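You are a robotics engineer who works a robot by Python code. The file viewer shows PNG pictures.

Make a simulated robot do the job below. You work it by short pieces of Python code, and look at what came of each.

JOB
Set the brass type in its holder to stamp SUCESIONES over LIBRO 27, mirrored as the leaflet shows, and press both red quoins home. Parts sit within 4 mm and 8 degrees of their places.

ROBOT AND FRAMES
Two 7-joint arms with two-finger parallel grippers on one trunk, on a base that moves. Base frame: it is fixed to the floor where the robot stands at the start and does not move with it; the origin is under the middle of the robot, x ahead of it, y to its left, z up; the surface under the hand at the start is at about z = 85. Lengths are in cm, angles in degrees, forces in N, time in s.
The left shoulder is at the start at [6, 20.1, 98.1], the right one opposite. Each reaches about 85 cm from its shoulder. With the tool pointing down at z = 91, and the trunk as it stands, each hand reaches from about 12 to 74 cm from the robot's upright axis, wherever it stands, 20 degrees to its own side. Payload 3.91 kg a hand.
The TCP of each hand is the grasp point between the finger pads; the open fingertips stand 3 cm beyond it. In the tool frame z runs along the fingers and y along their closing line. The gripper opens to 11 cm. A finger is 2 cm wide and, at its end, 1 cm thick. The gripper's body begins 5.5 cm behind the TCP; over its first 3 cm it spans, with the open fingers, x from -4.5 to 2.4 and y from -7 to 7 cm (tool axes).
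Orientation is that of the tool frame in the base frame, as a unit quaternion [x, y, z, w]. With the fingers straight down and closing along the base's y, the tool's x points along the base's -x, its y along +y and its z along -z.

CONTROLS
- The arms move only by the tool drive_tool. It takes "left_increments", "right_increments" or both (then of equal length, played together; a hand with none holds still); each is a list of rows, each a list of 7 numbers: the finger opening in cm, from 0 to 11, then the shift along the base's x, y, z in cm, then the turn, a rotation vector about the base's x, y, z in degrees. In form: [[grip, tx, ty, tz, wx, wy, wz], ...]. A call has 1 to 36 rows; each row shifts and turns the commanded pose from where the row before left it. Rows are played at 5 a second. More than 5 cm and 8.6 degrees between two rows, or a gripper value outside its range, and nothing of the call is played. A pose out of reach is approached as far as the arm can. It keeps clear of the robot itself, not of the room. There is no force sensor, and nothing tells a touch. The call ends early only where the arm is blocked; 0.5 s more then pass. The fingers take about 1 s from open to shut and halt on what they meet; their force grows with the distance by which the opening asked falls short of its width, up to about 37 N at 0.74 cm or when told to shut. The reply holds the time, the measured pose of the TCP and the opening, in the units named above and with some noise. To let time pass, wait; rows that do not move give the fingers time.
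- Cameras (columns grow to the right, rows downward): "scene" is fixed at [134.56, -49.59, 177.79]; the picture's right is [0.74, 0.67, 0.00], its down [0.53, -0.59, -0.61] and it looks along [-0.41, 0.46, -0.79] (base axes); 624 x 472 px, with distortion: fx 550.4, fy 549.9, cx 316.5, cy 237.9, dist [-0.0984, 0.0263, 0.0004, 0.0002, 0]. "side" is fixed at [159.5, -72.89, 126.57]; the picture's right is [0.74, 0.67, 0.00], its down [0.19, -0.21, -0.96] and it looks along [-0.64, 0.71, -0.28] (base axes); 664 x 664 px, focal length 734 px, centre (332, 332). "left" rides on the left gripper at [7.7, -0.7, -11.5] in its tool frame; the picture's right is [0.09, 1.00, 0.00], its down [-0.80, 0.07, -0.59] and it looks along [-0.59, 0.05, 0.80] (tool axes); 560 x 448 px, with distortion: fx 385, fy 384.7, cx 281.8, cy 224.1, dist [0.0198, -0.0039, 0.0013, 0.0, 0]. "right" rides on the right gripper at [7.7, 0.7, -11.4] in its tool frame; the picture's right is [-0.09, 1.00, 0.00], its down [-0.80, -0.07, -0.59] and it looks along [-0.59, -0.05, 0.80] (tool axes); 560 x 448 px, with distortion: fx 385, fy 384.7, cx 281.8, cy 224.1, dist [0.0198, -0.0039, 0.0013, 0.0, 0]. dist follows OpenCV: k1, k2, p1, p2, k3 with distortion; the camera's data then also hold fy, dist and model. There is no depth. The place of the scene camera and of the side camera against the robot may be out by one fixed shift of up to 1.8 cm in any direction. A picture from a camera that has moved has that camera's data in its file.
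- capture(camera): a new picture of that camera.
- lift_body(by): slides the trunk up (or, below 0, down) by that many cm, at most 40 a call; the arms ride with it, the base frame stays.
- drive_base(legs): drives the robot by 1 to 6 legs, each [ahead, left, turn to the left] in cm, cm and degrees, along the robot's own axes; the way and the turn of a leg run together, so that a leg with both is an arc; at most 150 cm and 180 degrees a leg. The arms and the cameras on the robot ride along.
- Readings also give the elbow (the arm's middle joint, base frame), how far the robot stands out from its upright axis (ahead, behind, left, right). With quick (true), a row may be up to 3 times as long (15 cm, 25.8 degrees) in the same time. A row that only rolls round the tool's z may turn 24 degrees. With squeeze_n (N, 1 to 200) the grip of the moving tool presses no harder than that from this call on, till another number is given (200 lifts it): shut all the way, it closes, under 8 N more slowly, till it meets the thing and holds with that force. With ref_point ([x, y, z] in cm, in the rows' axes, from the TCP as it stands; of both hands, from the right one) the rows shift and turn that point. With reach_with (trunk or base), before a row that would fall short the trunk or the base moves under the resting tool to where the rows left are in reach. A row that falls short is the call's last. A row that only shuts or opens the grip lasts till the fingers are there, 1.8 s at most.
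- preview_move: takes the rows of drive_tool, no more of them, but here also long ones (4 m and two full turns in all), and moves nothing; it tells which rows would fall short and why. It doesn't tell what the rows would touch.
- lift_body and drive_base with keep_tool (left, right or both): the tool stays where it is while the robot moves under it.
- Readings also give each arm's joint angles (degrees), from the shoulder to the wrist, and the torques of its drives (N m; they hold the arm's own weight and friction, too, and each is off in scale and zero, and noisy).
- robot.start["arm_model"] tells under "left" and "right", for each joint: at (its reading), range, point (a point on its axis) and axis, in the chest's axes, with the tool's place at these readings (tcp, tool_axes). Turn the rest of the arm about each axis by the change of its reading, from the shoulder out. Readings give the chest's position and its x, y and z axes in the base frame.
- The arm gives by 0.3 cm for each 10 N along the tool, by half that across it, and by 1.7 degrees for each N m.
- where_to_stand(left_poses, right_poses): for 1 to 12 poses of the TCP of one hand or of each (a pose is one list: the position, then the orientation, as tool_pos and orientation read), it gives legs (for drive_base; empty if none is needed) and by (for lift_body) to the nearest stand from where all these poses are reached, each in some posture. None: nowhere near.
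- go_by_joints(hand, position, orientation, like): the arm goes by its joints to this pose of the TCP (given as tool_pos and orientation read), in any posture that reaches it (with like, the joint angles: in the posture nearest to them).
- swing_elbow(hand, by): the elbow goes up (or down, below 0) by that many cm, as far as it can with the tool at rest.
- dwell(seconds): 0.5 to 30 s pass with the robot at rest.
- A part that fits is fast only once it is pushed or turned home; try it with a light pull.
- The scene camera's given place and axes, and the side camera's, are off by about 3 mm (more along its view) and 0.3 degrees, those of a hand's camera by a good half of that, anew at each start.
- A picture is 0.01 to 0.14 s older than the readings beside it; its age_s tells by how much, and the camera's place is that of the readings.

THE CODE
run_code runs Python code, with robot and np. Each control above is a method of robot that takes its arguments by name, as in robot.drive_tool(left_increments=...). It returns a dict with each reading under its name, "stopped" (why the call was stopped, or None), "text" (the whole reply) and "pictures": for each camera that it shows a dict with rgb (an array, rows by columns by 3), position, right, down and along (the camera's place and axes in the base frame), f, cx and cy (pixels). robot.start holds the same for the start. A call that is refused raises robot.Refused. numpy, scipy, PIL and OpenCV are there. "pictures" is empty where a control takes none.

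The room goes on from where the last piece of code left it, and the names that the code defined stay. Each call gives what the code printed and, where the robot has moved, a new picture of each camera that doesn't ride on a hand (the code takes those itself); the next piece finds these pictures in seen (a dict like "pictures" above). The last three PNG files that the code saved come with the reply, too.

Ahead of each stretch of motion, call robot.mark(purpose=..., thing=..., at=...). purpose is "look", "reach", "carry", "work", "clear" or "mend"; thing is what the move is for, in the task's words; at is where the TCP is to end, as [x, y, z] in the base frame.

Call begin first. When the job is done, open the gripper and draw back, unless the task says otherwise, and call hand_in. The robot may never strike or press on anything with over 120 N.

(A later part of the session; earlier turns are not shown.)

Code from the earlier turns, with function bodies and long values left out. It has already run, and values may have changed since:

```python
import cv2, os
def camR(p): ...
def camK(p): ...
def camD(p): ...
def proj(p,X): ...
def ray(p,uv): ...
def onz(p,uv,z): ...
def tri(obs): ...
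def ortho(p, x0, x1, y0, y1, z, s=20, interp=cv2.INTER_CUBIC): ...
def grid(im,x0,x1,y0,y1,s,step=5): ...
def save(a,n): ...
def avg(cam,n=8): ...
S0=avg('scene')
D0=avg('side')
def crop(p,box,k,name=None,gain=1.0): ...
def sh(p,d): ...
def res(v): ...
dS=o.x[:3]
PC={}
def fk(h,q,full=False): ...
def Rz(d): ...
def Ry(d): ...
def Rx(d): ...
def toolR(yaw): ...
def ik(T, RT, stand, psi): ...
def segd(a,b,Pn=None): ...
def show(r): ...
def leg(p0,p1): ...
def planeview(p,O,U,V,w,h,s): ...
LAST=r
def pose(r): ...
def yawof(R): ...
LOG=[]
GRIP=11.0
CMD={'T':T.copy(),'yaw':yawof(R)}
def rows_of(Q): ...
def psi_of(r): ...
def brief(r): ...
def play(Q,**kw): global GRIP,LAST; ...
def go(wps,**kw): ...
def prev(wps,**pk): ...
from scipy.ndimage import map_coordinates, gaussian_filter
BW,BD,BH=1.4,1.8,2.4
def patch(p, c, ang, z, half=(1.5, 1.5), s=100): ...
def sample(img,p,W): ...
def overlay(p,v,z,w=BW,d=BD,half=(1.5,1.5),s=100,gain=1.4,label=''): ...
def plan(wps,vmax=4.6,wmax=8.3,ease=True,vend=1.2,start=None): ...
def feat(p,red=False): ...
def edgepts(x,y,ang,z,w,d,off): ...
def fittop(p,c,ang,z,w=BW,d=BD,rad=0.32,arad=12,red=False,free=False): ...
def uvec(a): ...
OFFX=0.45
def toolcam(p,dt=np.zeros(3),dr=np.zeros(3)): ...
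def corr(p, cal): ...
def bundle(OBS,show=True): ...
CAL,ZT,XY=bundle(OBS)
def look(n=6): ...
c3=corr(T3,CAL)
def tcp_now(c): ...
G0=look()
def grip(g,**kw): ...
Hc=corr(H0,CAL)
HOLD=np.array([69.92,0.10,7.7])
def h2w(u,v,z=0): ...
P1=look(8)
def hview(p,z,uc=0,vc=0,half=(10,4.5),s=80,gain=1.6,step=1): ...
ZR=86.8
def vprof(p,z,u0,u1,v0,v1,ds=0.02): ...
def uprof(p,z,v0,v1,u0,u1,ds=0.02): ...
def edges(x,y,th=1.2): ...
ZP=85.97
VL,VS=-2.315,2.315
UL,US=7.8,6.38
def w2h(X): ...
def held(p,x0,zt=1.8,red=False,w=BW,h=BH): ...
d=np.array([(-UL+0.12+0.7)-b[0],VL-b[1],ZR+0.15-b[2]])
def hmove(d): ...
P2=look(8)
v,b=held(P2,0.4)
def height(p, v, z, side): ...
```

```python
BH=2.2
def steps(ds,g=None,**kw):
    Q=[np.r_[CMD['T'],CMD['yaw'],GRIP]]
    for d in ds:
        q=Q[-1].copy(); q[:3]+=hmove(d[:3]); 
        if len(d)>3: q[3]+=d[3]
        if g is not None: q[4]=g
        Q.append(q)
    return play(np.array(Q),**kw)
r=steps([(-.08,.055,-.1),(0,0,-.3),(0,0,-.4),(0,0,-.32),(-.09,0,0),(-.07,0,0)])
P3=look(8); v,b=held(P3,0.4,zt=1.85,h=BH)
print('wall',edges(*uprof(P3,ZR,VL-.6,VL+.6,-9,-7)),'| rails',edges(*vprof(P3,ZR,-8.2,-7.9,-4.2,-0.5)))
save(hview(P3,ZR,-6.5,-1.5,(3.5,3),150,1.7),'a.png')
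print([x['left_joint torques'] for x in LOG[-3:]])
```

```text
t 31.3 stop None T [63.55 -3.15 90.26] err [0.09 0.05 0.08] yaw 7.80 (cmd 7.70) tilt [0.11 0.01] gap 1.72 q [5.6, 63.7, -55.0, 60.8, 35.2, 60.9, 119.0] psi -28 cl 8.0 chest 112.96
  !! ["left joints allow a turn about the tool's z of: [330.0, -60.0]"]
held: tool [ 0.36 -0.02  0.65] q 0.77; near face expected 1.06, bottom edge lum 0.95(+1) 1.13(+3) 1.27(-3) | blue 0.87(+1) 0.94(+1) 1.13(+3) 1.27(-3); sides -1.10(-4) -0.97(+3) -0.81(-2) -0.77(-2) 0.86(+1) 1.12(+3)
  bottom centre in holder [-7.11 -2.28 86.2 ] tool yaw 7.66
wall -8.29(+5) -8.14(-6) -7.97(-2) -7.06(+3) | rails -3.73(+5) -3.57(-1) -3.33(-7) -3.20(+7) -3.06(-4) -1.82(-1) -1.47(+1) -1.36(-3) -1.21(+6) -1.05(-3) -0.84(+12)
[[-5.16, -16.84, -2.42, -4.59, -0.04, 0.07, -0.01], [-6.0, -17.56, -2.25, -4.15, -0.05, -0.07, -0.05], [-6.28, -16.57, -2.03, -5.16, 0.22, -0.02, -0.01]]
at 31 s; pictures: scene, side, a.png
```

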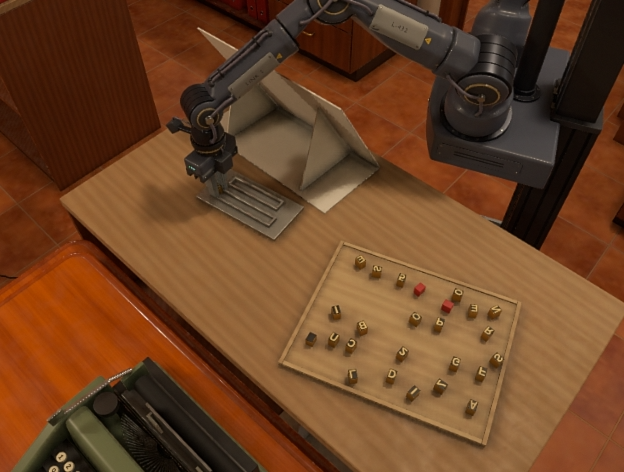

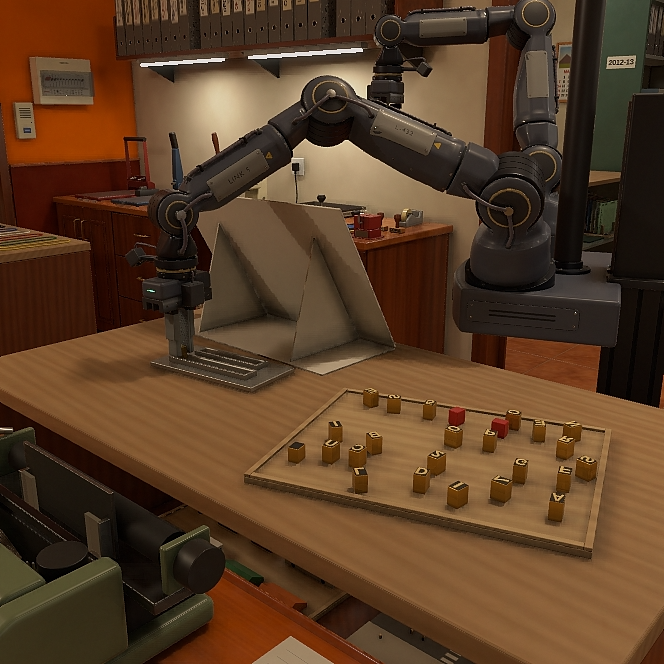

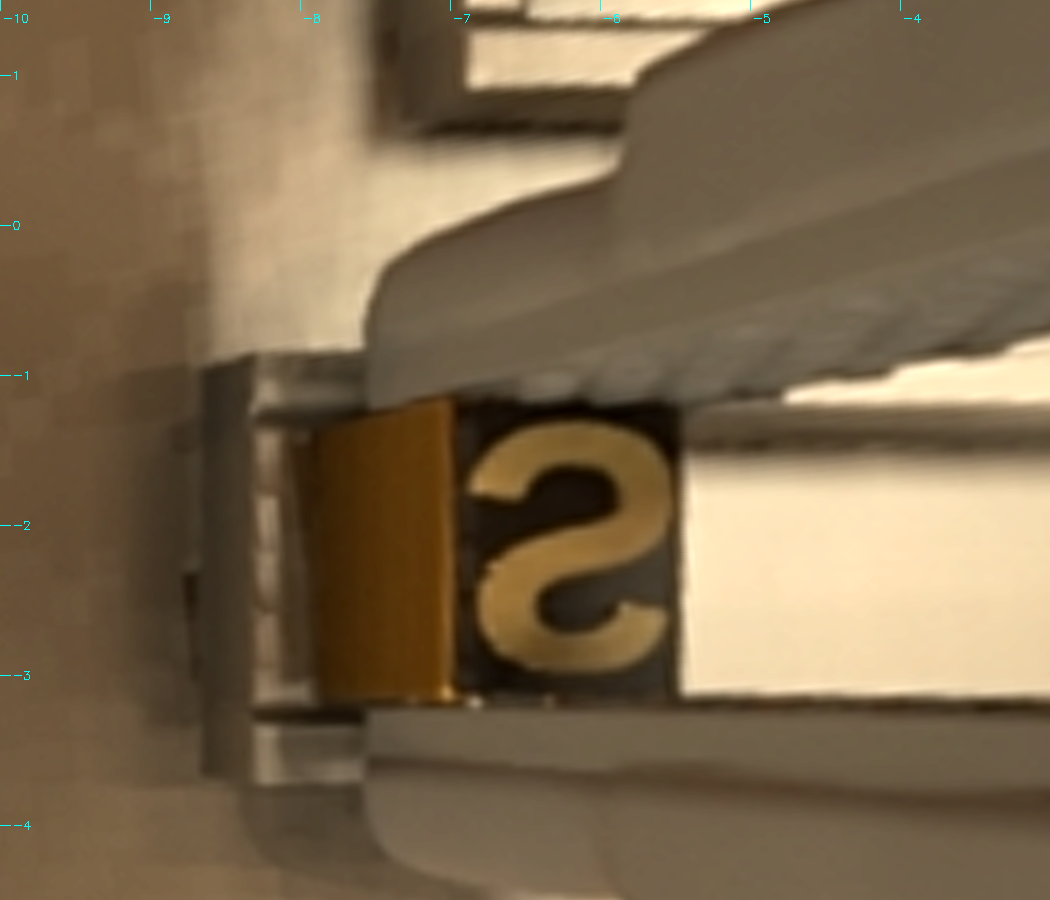

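```python
robot.mark(purpose='clear',thing='brass type S',at=[float(CMD['T'][0]),float(CMD['T'][1]),94.5])
r=grip(2.8)
P4=look(8); v,b=held(P4,0.4,zt=1.85,h=BH)
print('wall',edges(*uprof(P4,ZR,VL-.6,VL+.6,-9,-7)),'| rails',edges(*vprof(P4,ZR,-8.2,-7.9,-4.2,-0.5)))
tc=toolcam(P4,CAL[:3],CAL[3:])
save(np.hstack([crop(P3,(210,100,370,220),5,gain=1.8),crop(P4,(210,100,370,220),5,gain=1.8)]),'a.png')
print([x['left_joint torques'] for x in LOG[-2:]])
Dx=sh(avg('side',6),dS); crop(Dx,(150,320,230,380),14,'b.png',1.8)
```

```text
t 32.2 stop None T [63.62 -3.07 90.36] err [0.16 0.13 0.18] yaw 7.80 (cmd 7.70) tilt [0.23 0.02] gap 2.83 q [5.6, 63.8, -55.0, 60.5, 35.1, 61.2, 119.2] psi -30 cl 7.7 chest 112.96
  !! ["left joints allow a turn about the tool's z of: [330.0, -60.0]"]
held: tool [ 0.3  -0.15 -0.54] q 0.64; near face expected 1.00, bottom edge lum 0.81(+2) 1.02(+3) 1.19(-3) | blue 0.80(+2) 1.02(+2) 1.18(-3); sides -1.14(-3) -0.98(+3) -0.85(-1) -0.76(+1) -0.47(-1) 0.92(-1) 1.04(+2)
  bottom centre in holder [-7.08 -2.34 86.22] tool yaw 7.78
wall -8.57(-1) -8.21(+5) -8.05(-5) -7.84(-3) | rails -4.12(+3) -3.86(-4) -3.70(+4) -3.32(-8) -3.18(+9) -3.05(-2) -2.93(-2) -2.16(-2) -1.98(+1) -1.76(-1) -1.34(-6) -1.21(+6) -0.80(-5)
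[[-6.28, -16.57, -2.03, -5.16, 0.22, -0.02, -0.01], [-5.23, -17.34, -2.33, -4.22, -0.03, 0.0, -0.04]]
at 32 s; pictures: scene, side, a.png, b.png
```

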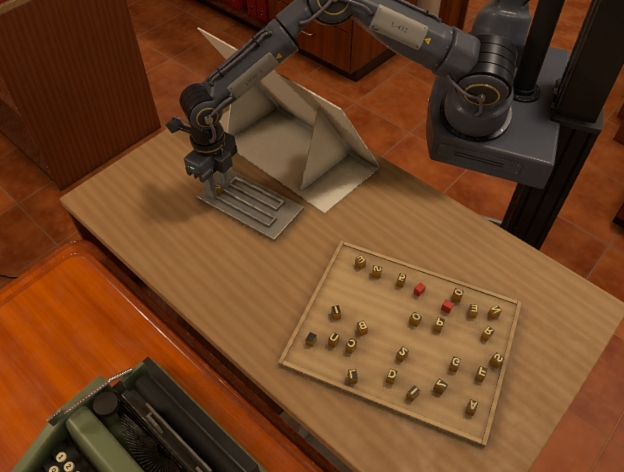

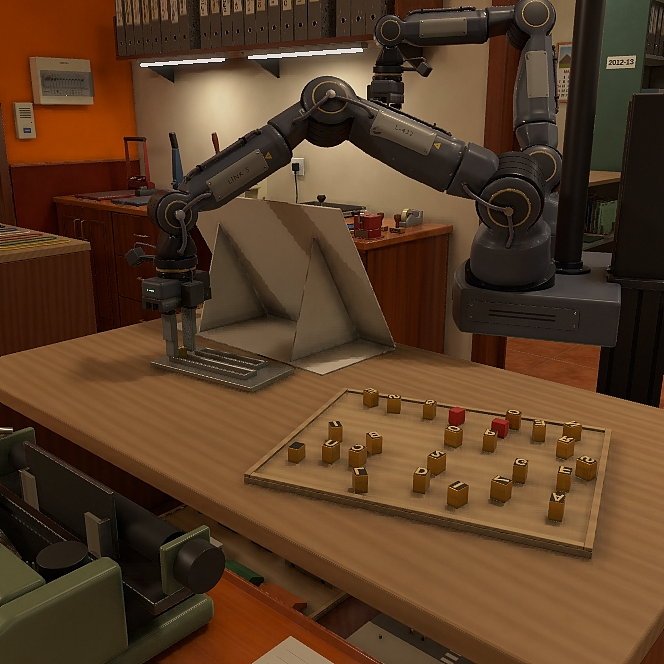

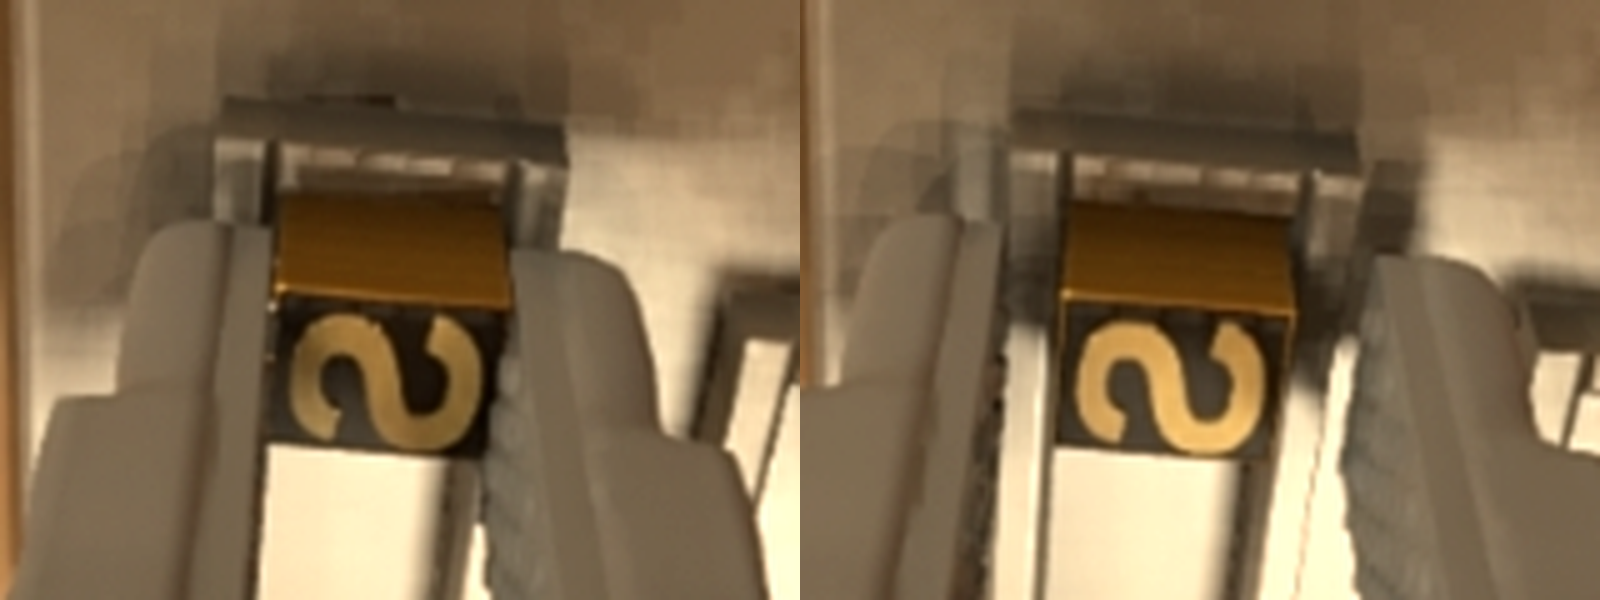

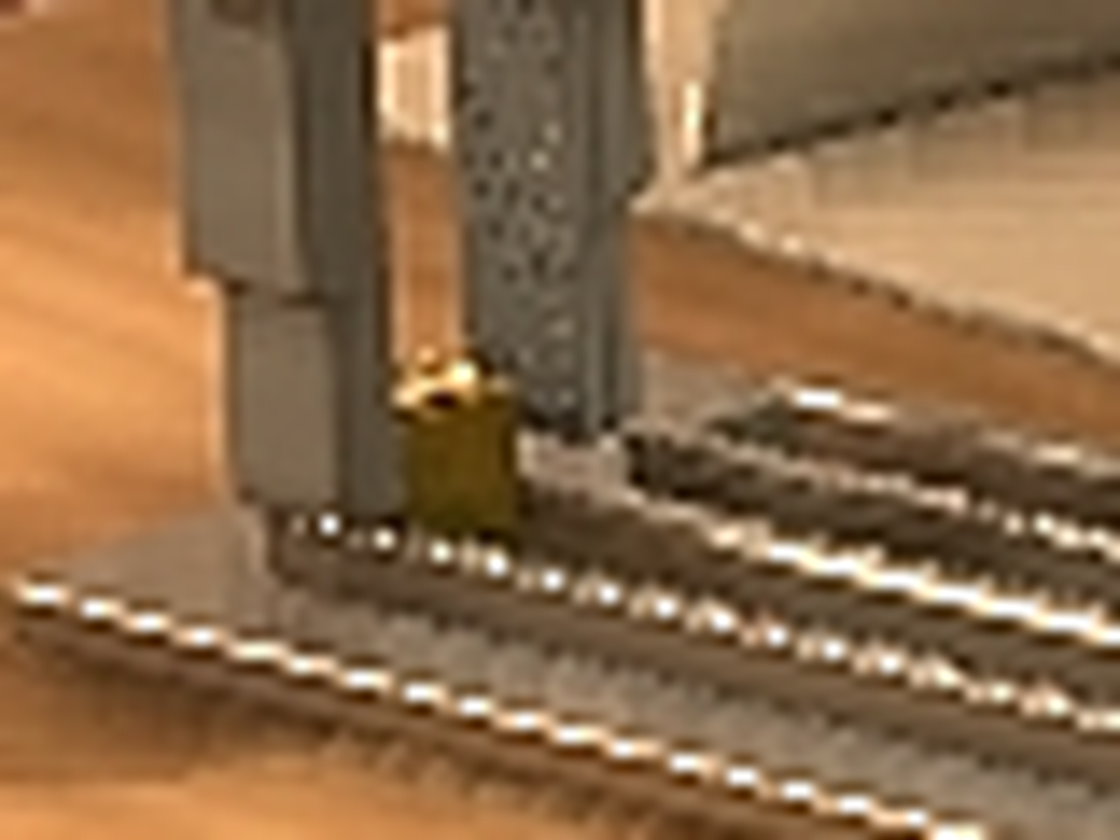

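```python
# refit the fixed cameras' shift to the hand camera's block positions
com=[k for k in XY if k in PC and k not in('S2',)]
dd=np.array([np.r_[XY[k],ZT]-PC[k] for k in com]); print(dd.mean(0),dd.std(0))
dS2=dS+dd.mean(0); S2p=sh(S0,dS2); D2p=sh(D0,dS2)
POS={k:(PC[k]+dd.mean(0))[:2] for k in PC}
for k in com: POS[k]=XY[k]
ANG={'U':187,'C':187,'E1':70,'E2':-55,'S1':120,'S3':90,'I1':-5,'I2':48,'O1':107,'O2':89,'N':-20,'L':50,'B':244,'R':178,'sp':10,'2':0,'7':-88,'Q1':-3,'Q2':97}
Sx=sh(avg('scene',16),dS2)
ims=[]
for k in ANG:
    ims.append(overlay(Sx,np.r_[POS[k],ANG[k]],ZT,s=80,label=f'{k} {ANG[k]}'))
ims.append(ims[0]*0)
save(np.vstack([np.hstack(ims[i:i+5]) for i in (0,5,10,15)]),'a.png')
print({k:np.round(POS[k],2) for k in ANG})
```

```text
[ 0.65 -0.44  0.4 ] [0.05 0.07 0.09]
{'U': array([106.62, -13.58]), 'C': array([109.77, -12.4 ]), 'E1': array([99.35,  2.94]), 'E2': array([122.41,   8.5 ]), 'S1': array([103.13,   3.49]), 'S3': array([131.18,   2.69]), 'I1': array([123.59, -12.28]), 'I2': array([103.13,  -8.95]), 'O1': array([118.31,   9.42]), 'O2': array([115.16,  -0.14]), 'N': array([125.75,  10.95]), 'L': array([113.74, -16.75]), 'B': array([108.92,  -8.21]), 'R': array([127.02,   6.34]), 'sp': array([103.42, -16.18]), '2': array([117.63,  -7.56]), '7': array([126.37,  -8.07]), 'Q1': array([112.  ,   5.64]), 'Q2': array([118.2,   6. ])}
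at 32 s; pictures: a.png
```

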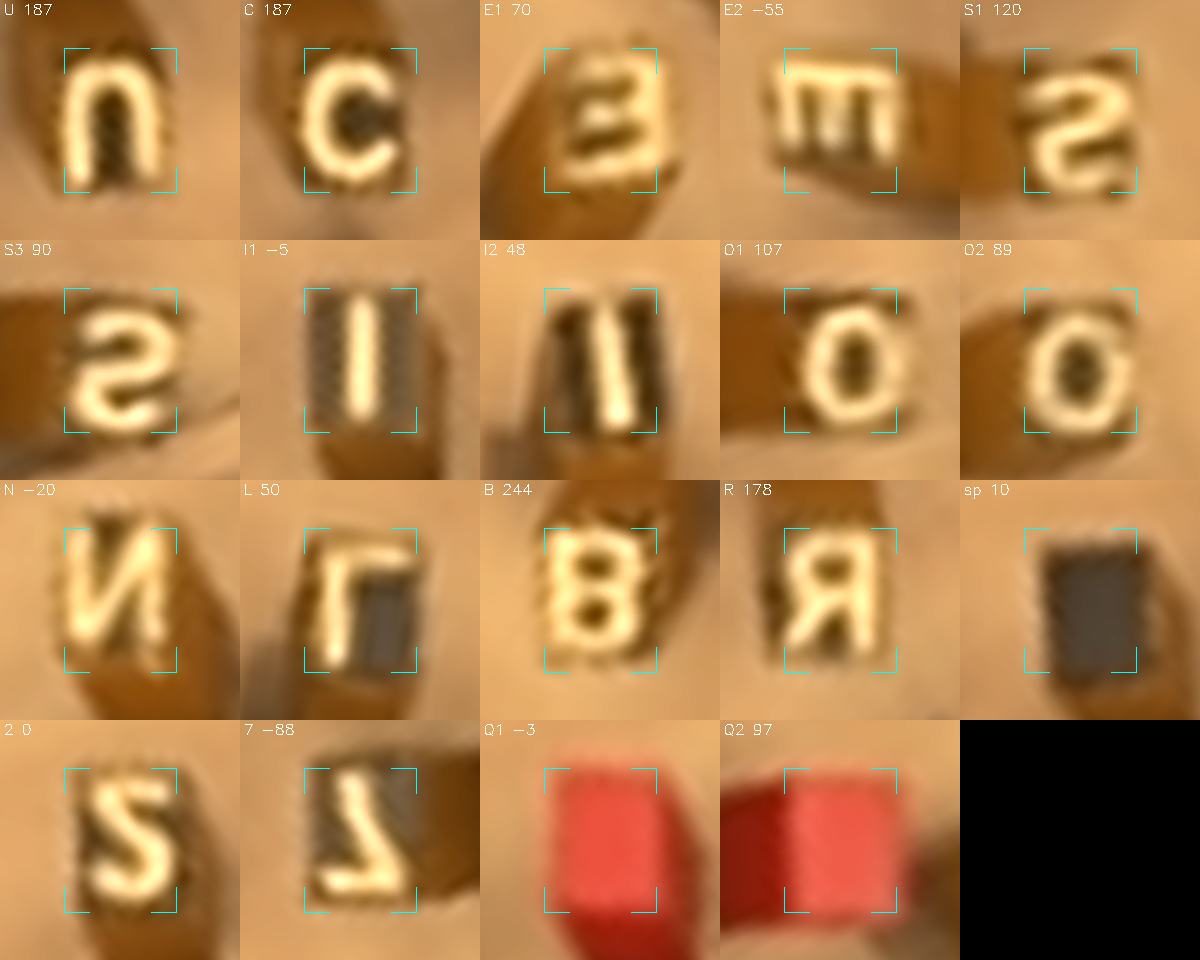

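```python
ANG.update({'E1':257,'E2':212,'S1':121,'I2':52,'R':-2,'sp':16,'L':51,'U':188})
import io,contextlib
def brief(r):
    T,R=pose(r); ps,cl=psi_of(r); q=r['left_joint angles']
    print(f"t {r['t']} {r['stopped'] or ''} T {T} err {T-CMD['T']} dyaw {(yawof(R)-CMD['yaw']+180)%360-180:.1f} gap {r['left_finger_gap']} q1 {q[0]} q7 {q[6]} psi {ps:.0f} cl {cl:.1f} tq {r['left_joint torques'][:4]}")
def play(Q,**kw):
    global GRIP,LAST
    rows=rows_of(Q)
    for i in range(0,len(rows),36):
        r=robot.drive_tool(left_increments=rows[i:i+36],**kw)
        j=min(i+36,len(rows)); CMD['T']=Q[j,:3].copy(); CMD['yaw']=Q[j,3]; GRIP=Q[j,4]; LAST=r; LOG.append(r); brief(r)
        extra=[l for l in r['text'].split('\n') if not l.startswith(('t:','left_','right_','trunk travel','robot x','stands out','chest ','left joints allow'))]
        if extra: print('  !!',extra)
        if r['stopped'] or np.linalg.norm(pose(r)[0]-CMD['T'])>0.8: raise RuntimeError('stopped: '+str(r['stopped']))
    return r
ZH=93.3; ZG=2.0; OPEN=2.8
JOB={}
def to_tray(k,yaw,zt=None):
    # from the holder to above piece k
    c=np.r_[POS[k],ZH]+OFFX*uvec(ANG[k]); T=CMD['T'].copy(); y0=CMD['yaw']; dy=yaw-y0
    a=T+hmove((0.25,0,2.6)); e=c+[0,0,0]
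    m1=np.r_[a[:2]+0.25*(c[:2]-a[:2]),96.0]; m1[1]=min(m1[1],0.5); m2=np.r_[a[:2]+0.8*(c[:2]-a[:2]),96.0]
    w=[(a,y0,OPEN),(m1,y0+0.22*dy,OPEN),(m2,y0+0.8*dy,OPEN),(c,yaw,OPEN)]
    txt=prev(w)
    if 'every row' not in txt: print(txt); raise RuntimeError('preview')
    robot.mark(purpose='reach',thing=NAME(k),at=[float(c[0]),float(c[1]),ZT+ZG])
    go(w); JOB.update(k=k,yaw=yaw); return see(k,zt)
def NAME(k): return 'red quoin' if k[0]=='Q' else 'brass space' if k=='sp' else 'brass type '+k[0]
def see(k,zt=None):
    zt=zt or ZT; p=look(6); v,f=fittop(p,POS[k],ANG[k],zt,rad=.384,arad=12,red=k[0]=='Q')
    JOB.update(p=p,v=v,f=f,zt=zt); print('see',k,v,f'q {f:.2f} moved',v[:2]-POS[k],'dang',round(v[2]-ANG[k],1))
    JOB['img']=np.hstack([crop(p,(130,20,430,260),2,gain=1.5),overlay(p,v,zt,half=(1.5,1.5),s=160,label=k)])
    save(JOB['img'],'pick.png'); return v,f
to_tray('U',368)
```

```text
t 35.6  T [106.21 -13.62  93.56] err [0.04 0.02 0.26] dyaw -0.1 gap 2.83 q1 50.1 q7 70.8 psi -31 cl 17.6 tq [-1.29, -16.37, -2.32, -4.7]
see U [106.57 -13.45 190.43] q 0.62 moved [-0.05  0.13] dang 2.4
at 36 s; pictures: scene, side, pick.png
```

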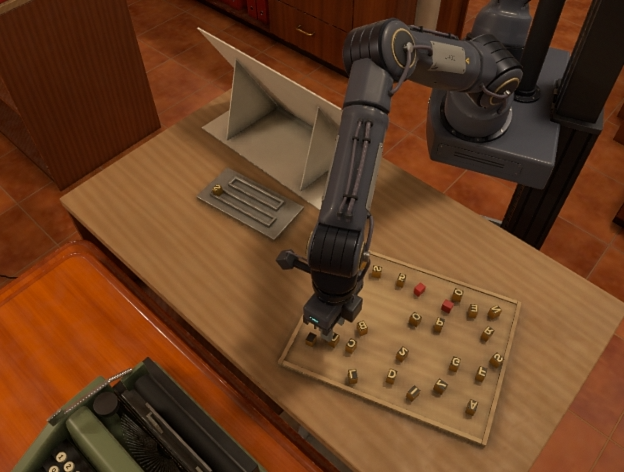

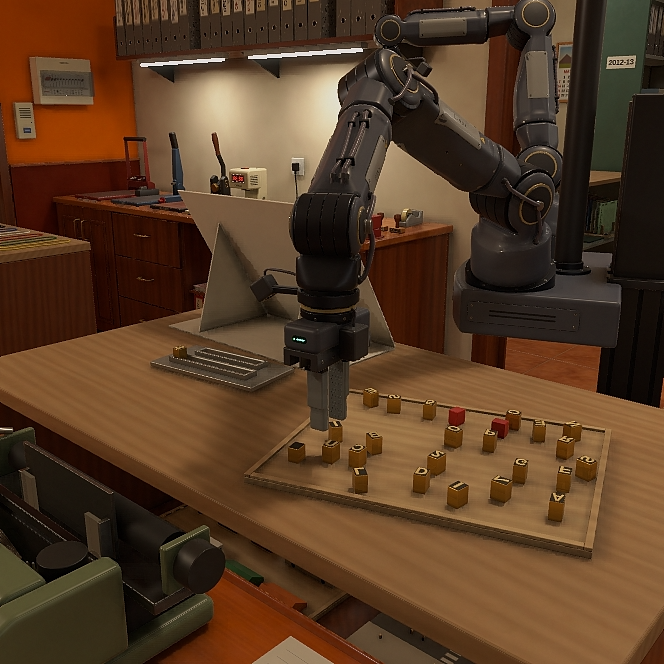

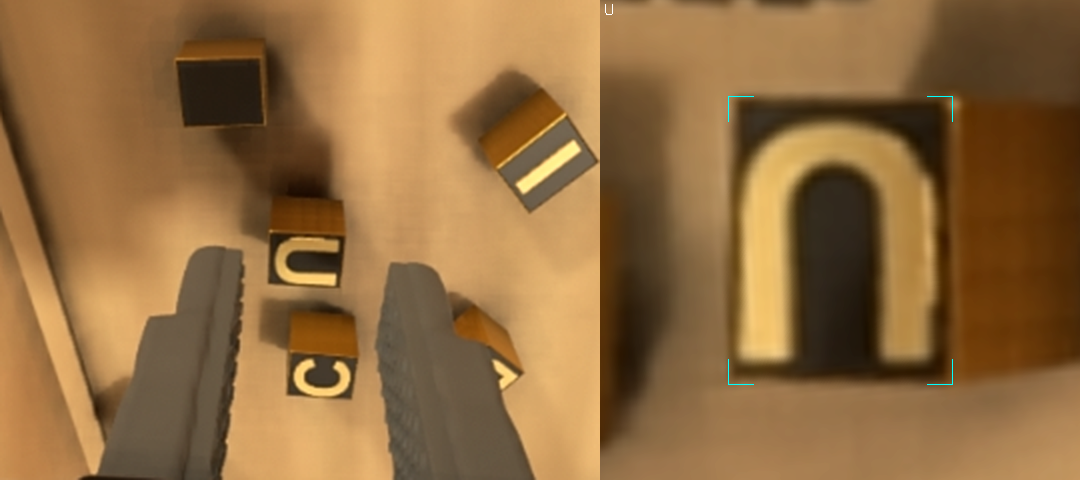

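```python
PITCH=1.405
def zest(p): return 0.5*(p['T'][2]+p['r']['left_tool_pos'][2])
def grab(zg=ZG,sq=20):
    k,p,v,zt=JOB['k'],JOB['p'],JOB['v'],JOB['zt']
    assert JOB['f']>0.3 and np.linalg.norm(v[:2]-POS[k])<0.55
    yaw=v[2]+180*round((CMD['yaw']-v[2])/180)
    tgt=np.r_[v[:2],zt+zg]+OFFX*uvec(v[2]); d=tgt-np.r_[p['T'][:2],0.6*zest(p)+0.4*(CMD['T'][2]+.1)]
    e=CMD['T']+d
    go([(np.r_[e[:2],CMD['T'][2]+0.45*d[2]],yaw,OPEN),(e,yaw,OPEN)],vend=0.8); z0=LAST['left_tool_pos'][2]
    r=grip(0.0,squeeze_n=sq); g=look(4)
    zz=np.mean([z0,r['left_tool_pos'][2],g['T'][2]]); JOB['ztool']=0.75*(zz-zt)+0.25*zg; JOB['g']=g
    JOB['sx']=1 if np.cos(np.radians(yaw-v[2]))>0 else -1     # +1: block on the camera's side, set with yaw 8
    print('grabbed: top at tool z',round(JOB['ztool'],2),'gap',r['left_finger_gap'])
    assert 1.55<r['left_finger_gap']<1.9
    tc=toolcam(g,CAL[:3],CAL[3:]); hv,f=fittop(tc,(JOB['sx']*OFFX,0.0),0,JOB['ztool'],rad=.256,arad=0,red=k[0]=='Q'); JOB['hv']=hv; print('in hand',hv,round(f,2))
def slot(row,i): return (-UL if row==0 else -US)+0.7+i*PITCH,(VL if row==0 else VS)
def to_holder(row,i,yaw=None,gap=0.25,up=0.4,h=None):
    h=h or BH; u,v=slot(row,i); sx=JOB['sx']
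    if yaw is None: yaw=HOLD[2]+(360 if sx>0 else 180)
    c=h2w(u+gap+sx*JOB['hv'][0],v,ZR+up+h+JOB['ztool']); T=CMD['T'].copy(); y0=CMD['yaw']; dy=yaw-y0
    a=T+[0,0,3.6]; b=c+hmove((1.6,-0.1,2.6))
    m1=np.r_[a[:2]+0.2*(b[:2]-a[:2]),96.0]; m2=np.r_[a[:2]+0.8*(b[:2]-a[:2]),96.0]; m2[1]=min(m2[1],1.0)
    w=[(a,y0,0),(m1,y0+0.22*dy,0),(m2,y0+0.85*dy,0),(b,yaw,0),(c,yaw,0)]
    txt=prev(w)
    if 'every row' not in txt: print(txt); raise RuntimeError('preview')
    robot.mark(purpose='carry',thing=NAME(JOB['k']),at=[float(x) for x in h2w(u+sx*JOB['hv'][0],v,ZP+h+JOB['ztool'])])
    go(w,vend=0.8); JOB.update(row=row,i=i,h=h); return check()
def check(name='place.png'):
    p=look(8); k=JOB['k']; sx=JOB['sx']; zt=JOB['ztool']; h=JOB['h']; u,v=slot(JOB['row'],JOB['i'])
    tc=toolcam(p,CAL[:3],CAL[3:]); hv,f=fittop(tc,JOB['hv'][:2],0,zt,rad=.128,arad=0,red=k[0]=='Q')
    b=w2h(p['T']+p['Rt']@np.r_[hv[:2],zt+h]); JOB.update(b=b,pp=p)
    print(f'held {hv} q {f:.2f}; foot at {b}; slot {u:.2f} {v:.2f}; z by both {zest(p)-zt-h:.2f}; yaw {yawof(p["Rt"]):.2f}')
    u0,u1=(b[0]+1.9,b[0]+3.2) if sx<0 else (b[0]-2.6,b[0]-1.4)
    print(' rails',edges(*vprof(p,ZR,u0,u1,-4.3,4.3),2.0))
    for vv in(VL,VS): print(' along',vv,edges(*uprof(p,ZR,vv-.6,vv+.6,-12,12),3.0))
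    a=hview(p,ZR,b[0]-sx*0.5,0,(6.5,4.3),75,1.5); t=hview(p,ZP+BH,b[0],v,(3.3,4.3/2),150,1.6)
    for j in range(-1,13):
        x=int(((-UL if JOB['row']==0 else -US)+j*PITCH-b[0]+3.3)*150); cv2.line(t,(x,170),(x,200),(0,255,0),1); cv2.line(t,(x,445),(x,475),(0,255,0),1)
    save(np.hstack([a[:644],t[:644]]),name); return p
grab(); to_holder(0,1)
```

```text
t 36.6  T [106.1  -13.72  90.01] err [0.01 0.03 0.24] dyaw -0.3 gap 2.83 q1 51.3 q7 71.5 psi -32 cl 16.0 tq [-1.5, -17.58, -2.72, -4.14]
t 37.9  T [106.19 -13.68  89.91] err [0.1  0.07 0.14] dyaw -0.3 gap 1.71 q1 51.5 q7 71.2 psi -34 cl 15.8 tq [-1.44, -17.09, -2.47, -4.55]
grabbed: top at tool z 1.99 gap 1.71
in hand [-0.49  0.    0.46] 0.63
t 43.6  T [65.36 -2.86 91.47] err [-0.09 -0.01  0.08] dyaw 0.3 gap 1.71 q1 21.2 q7 -41.7 psi 4 cl 11.2 tq [-4.95, -17.83, 0.95, -4.86]
held [-0.5   0.    0.61] q 0.65; foot at [-5.53 -2.32 87.21]; slot -5.69 -2.31; z by both 87.25; yaw 187.93
 rails -3.73(+5) -3.35(-7) -3.19(-4) -2.50(+3) -2.39(+3) -1.86(-2) -1.35(+4) -0.84(-5) 0.91(+8) 1.30(-2) 3.26(+7) 3.37(+7) 3.46(-4) 3.79(-6)
 along -2.315 -10.24(+4) -8.77(-8) -8.63(+5) -7.87(+6) -7.53(-7) -6.84(+4) -6.45(-5) -6.32(+8) 0.94(-7) 10.85(+11)
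 along 2.315 -6.62(+11) -6.51(-11) -6.37(-7) -5.95(+4) 0.53(-5) 10.38(+4)
at 44 s; pictures: scene, side, place.png
```

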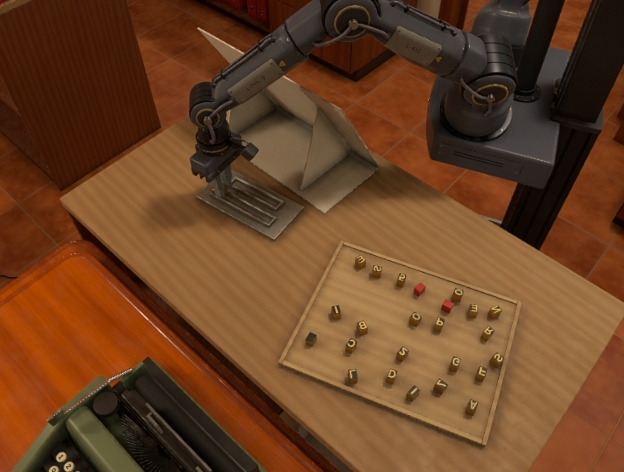

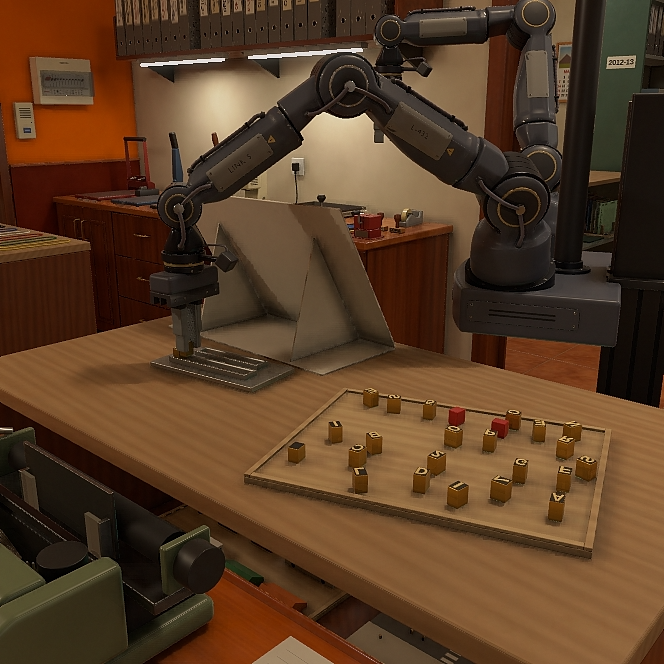

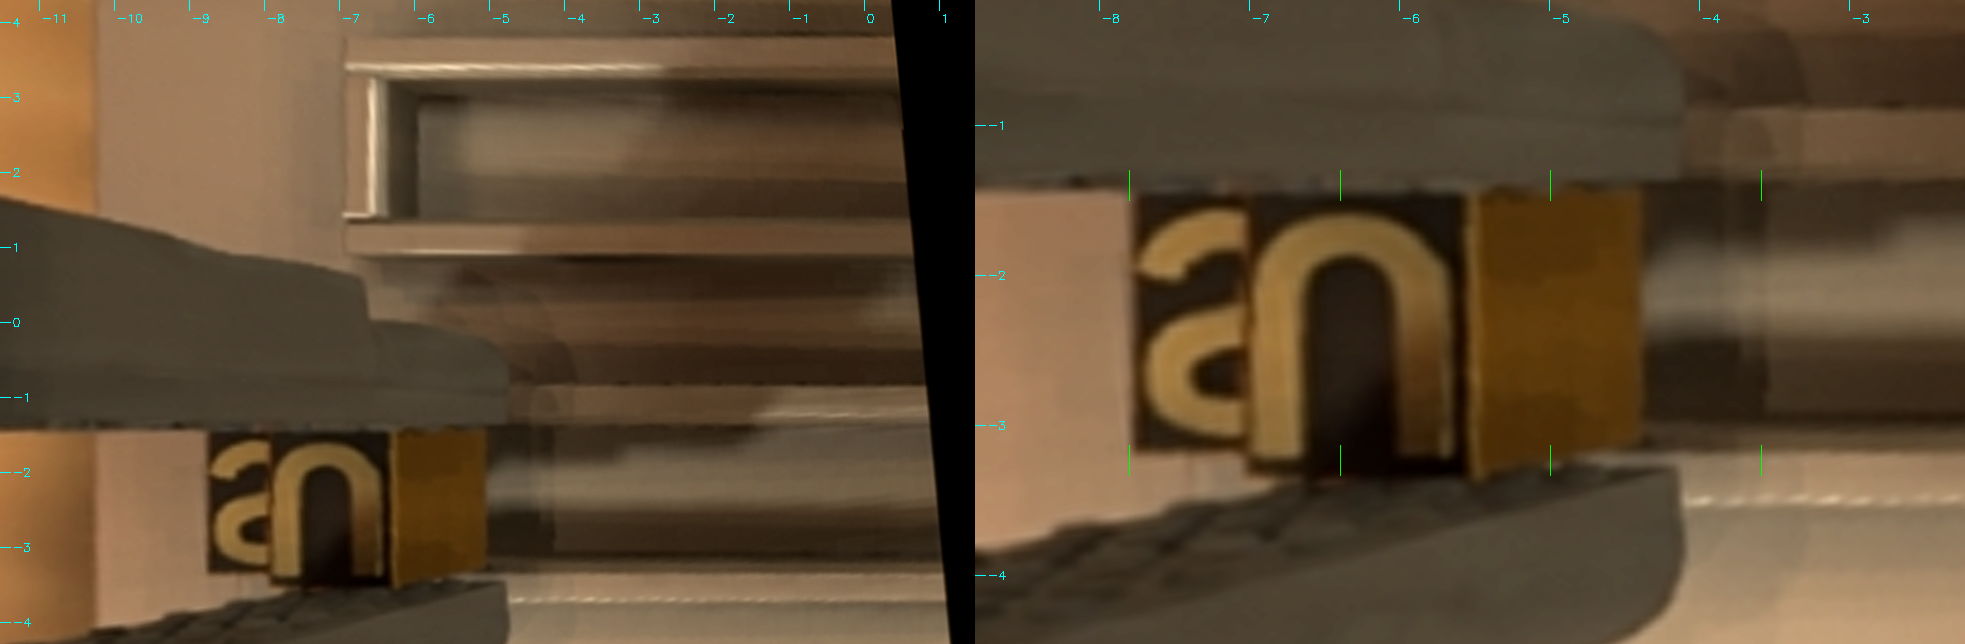

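```python
def seat(vc,du_prev=0.0,over=0.05,extra=0.04):
    # vc: the channel's middle as this picture shows it; du_prev: how far the last piece shows from its nominal place
    b=JOB['b']; u,v=slot(JOB['row'],JOB['i']); p=JOB['pp']
    dv=vc-b[1]; gap=b[0]-(u+du_prev); dz=(zest(p)-JOB['ztool']-JOB['h'])-ZP+extra
    pre=float(np.clip(gap-0.14,-0.2,0.25)); print(f'seat: dv {dv:.2f} gap {gap:.2f} dz {dz:.2f}')
    assert abs(dv)<0.35 and -0.05<gap<0.5 and dz<1.7
    rest=gap-pre+over; first=[(-pre,dv,-0.1)]+([(0,0,-0.05)] if abs(dv)>0.1 else []); dz+=sum(x[2] for x in first)
    steps(first+[(0,0,-dz*.3),(0,0,-dz*.4),(0,0,-dz*.3),(-rest*.55,0,0),(-rest*.45,0,0)])
    p=check('seated.png'); z=zest(p)-JOB['ztool']-JOB['h']
    assert z<ZP+0.33,'not down'
def release():
    robot.mark(purpose='clear',thing=NAME(JOB['k']),at=[float(CMD['T'][0]),float(CMD['T'][1]),float(CMD['T'][2]+2.6)])
    grip(OPEN); p=look(6); u,v=slot(JOB['row'],JOB['i']); JOB['rel']=p
    t=hview(p,ZP+BH,u,v,(4.5,1.6),130,1.7)
    for j in range(0,12):
        x=int(((-UL if JOB['row']==0 else -US)+j*PITCH-u+4.5)*130); cv2.line(t,(x,50),(x,80),(0,255,0),1); cv2.line(t,(x,335),(x,365),(0,255,0),1)
    save(t,'released.png'); print(' released; tops',edges(*uprof(p,ZP+BH,v+.78,v+.84,u-3,u+2),2.0))
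seat(-2.285); release(); to_tray('C',187)
```

```text
seat: dv 0.03 gap 0.17 dz 1.32
t 45.1  T [65.25 -2.96 90.14] err [ 0.02 -0.12  0.07] dyaw -0.2 gap 1.71 q1 21.6 q7 -42.0 psi 4 cl 10.6 tq [-5.71, -16.39, 1.12, -4.82]
held [-0.5  -0.    0.76] q 0.59; foot at [-5.53 -2.25 86.01]; slot -5.69 -2.31; z by both 85.98; yaw 187.49
 rails -3.72(+6) -3.63(-3) -3.34(-6) -3.18(-4) -1.34(+3) -0.83(-4) -0.30(+2) 0.32(-2) 0.92(+9) 1.39(-2) 3.27(+6) 3.39(+5) 3.47(-4) 3.81(-5)
 along -2.315 -11.19(+9) -10.14(+4) -8.79(-7) -8.66(+5) -8.35(-3) -7.48(-6) -7.31(+7) -7.22(-5) -7.09(+8) -6.76(-9) -6.12(+5) -5.76(-6) -5.64(+8) -5.55(-3) 1.08(-7) 10.23(+9)
 along 2.315 -11.16(+6) -6.56(+11) -6.46(-10) -6.30(-7) -5.86(+4) 0.71(-4)
t 46.1  T [65.12 -2.92 90.24] err [-0.11 -0.08  0.17] dyaw -0.2 gap 2.79 q1 21.5 q7 -41.9 psi 3 cl 10.5 tq [-4.73, -17.66, 0.76, -5.06]
 released; tops -7.32(-2) -6.66(-2) -6.35(+2) -4.91(-2)
t 49.1  T [109.32 -12.54  93.35] err [-0.   -0.08  0.05] dyaw -0.1 gap 2.79 q1 71.4 q7 -98.2 psi -6 cl 23.3 tq [-1.3, -18.27, -0.24, -4.9]
see C [109.7  -12.29 187.81] q 0.77 moved [-0.07  0.11] dang 0.8
at 49 s; pictures: scene, side, seated.png, released.png, pick.png
```

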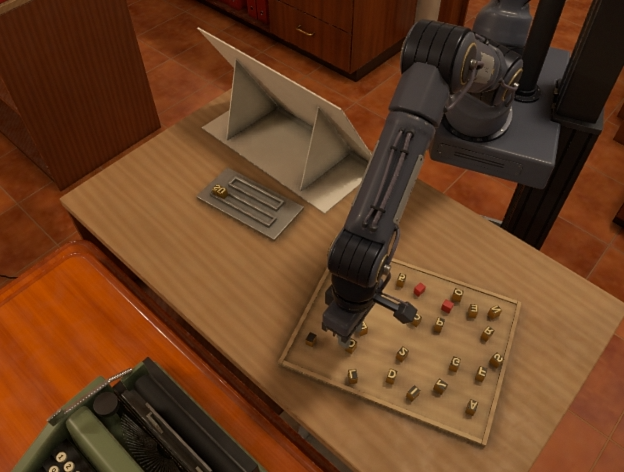

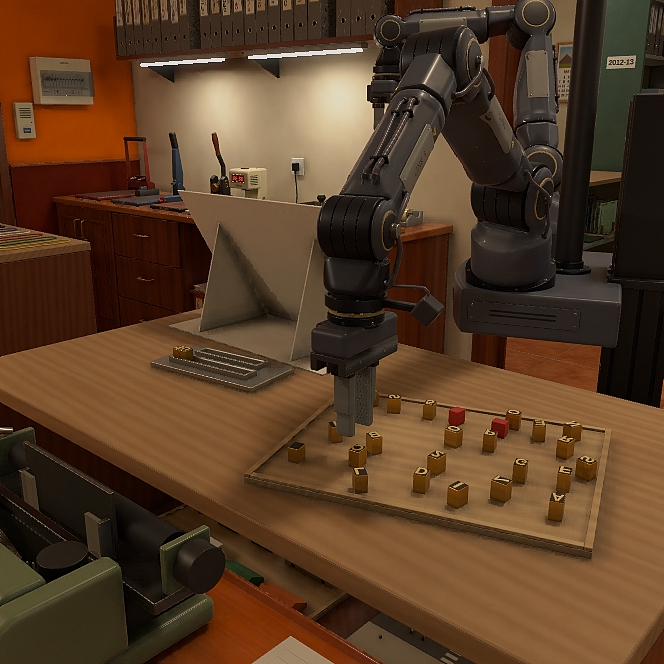

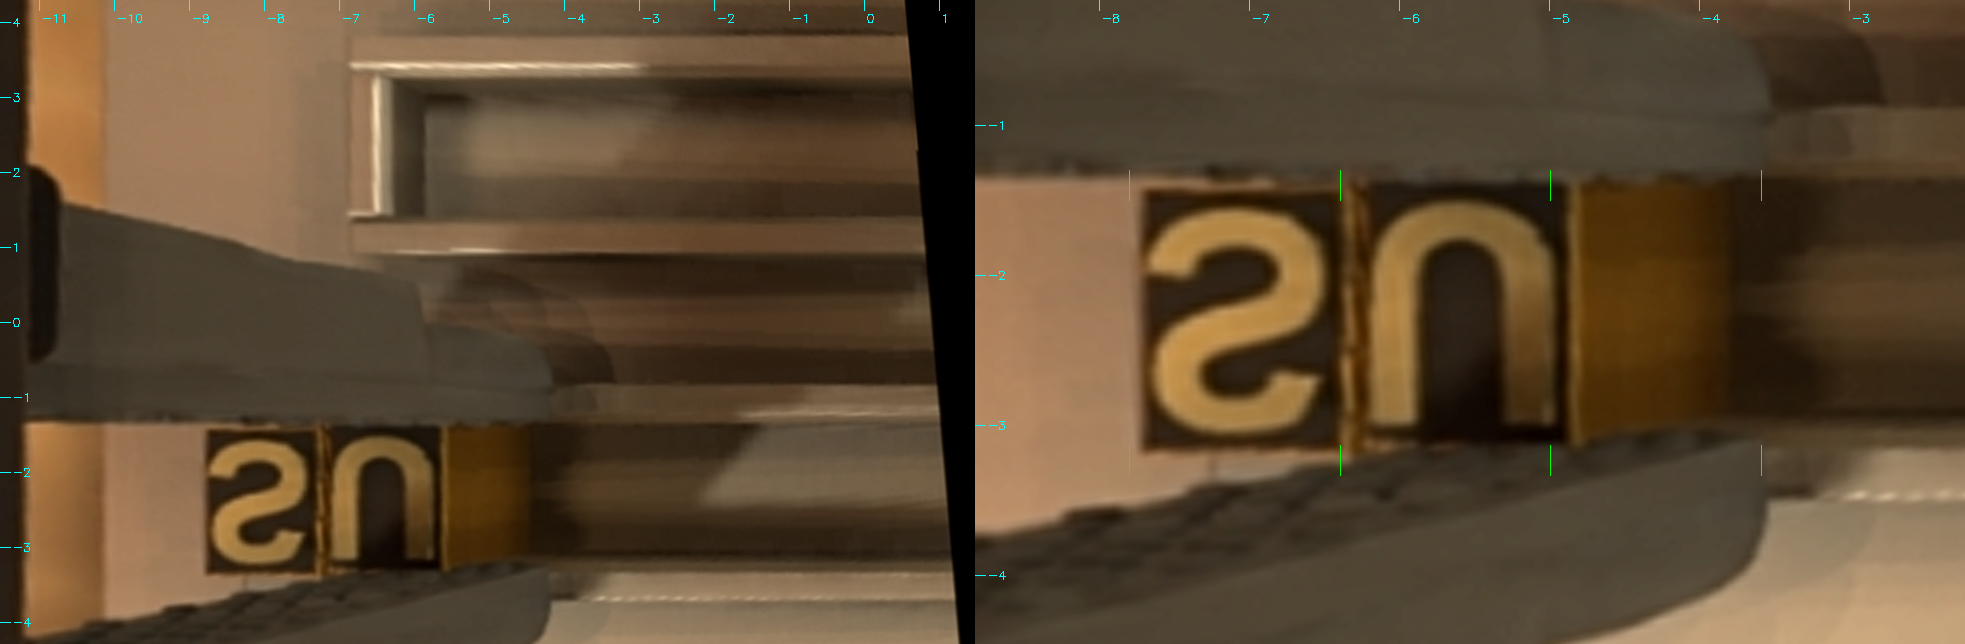

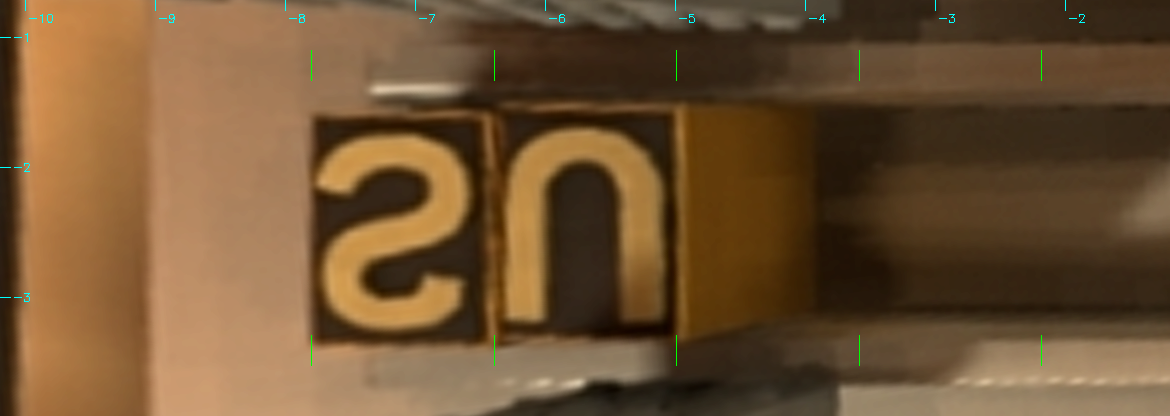

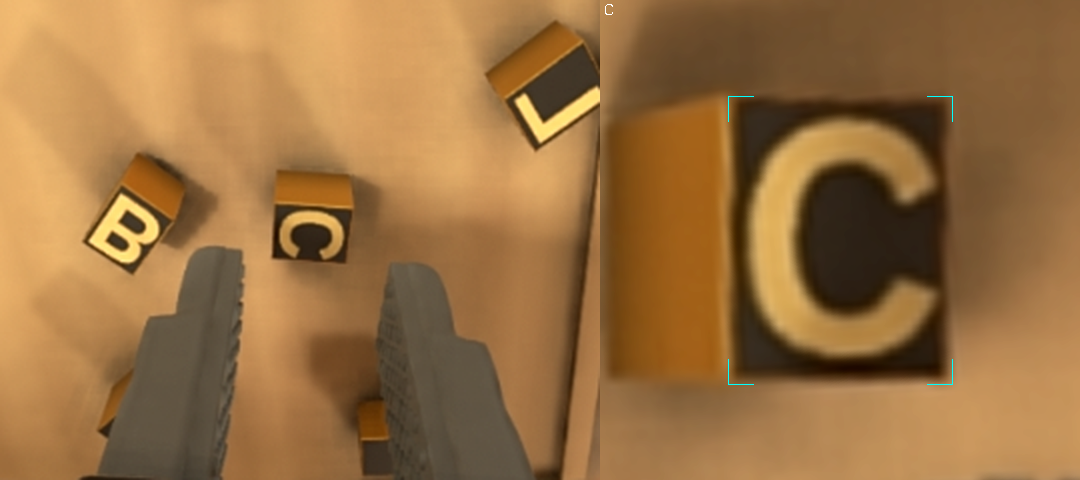

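```python
grab(); to_holder(0,2,gap=0.3)
```

```text
t 50.2  T [109.47 -12.39  89.92] err [0.18 0.02 0.01] dyaw -0.1 gap 2.79 q1 72.1 q7 -98.0 psi -6 cl 22.4 tq [-0.39, -17.62, -0.02, -5.17]
t 51.6  T [109.43 -12.43  89.88] err [ 0.14 -0.02 -0.03] dyaw -0.1 gap 1.75 q1 72.3 q7 -98.1 psi -5 cl 22.6 tq [-1.4, -17.82, -0.18, -4.18]
grabbed: top at tool z 1.95 gap 1.75
in hand [ 0.25  0.01 -0.12] 0.85
t 57.2  T [66.56 -2.75 91.17] err [-0.1  -0.07 -0.18] dyaw -0.1 gap 1.75 q1 4.4 q7 114.6 psi -29 cl 8.9 tq [-5.21, -16.53, -2.3, -4.36]
held [ 0.26 -0.01  1.15] q 0.77; foot at [-3.94 -2.2  87.11]; slot -4.29 -2.31; z by both 87.06; yaw 7.42
 rails -4.24(-2) -3.64(+4) -3.51(-4) -3.30(-3) -2.95(+6) -2.58(-4) -2.32(+4) -2.03(-3) -1.41(-6) -1.25(+2) -0.79(+5) 0.60(-6) 0.96(+14) 1.32(-10) 1.42(+10) 2.85(-3) 3.27(+5) 3.81(-2)
 along -2.315 -9.65(+7) -8.24(+8) -8.11(-6) -7.88(-5) -7.32(-5) -7.12(+6) -6.81(-4) -6.29(+4) -5.96(-6) -5.85(+4) -5.73(-3) -5.61(+11) -5.28(-13) -4.67(+10) -4.32(-10) -3.34(-7) -3.21(+6) -2.82(-6) -1.71(+17) 3.48(-12)
 along 2.315 -6.81(+7) -6.69(-5) 3.48(-3)
at 57 s; pictures: scene, side, place.png
```

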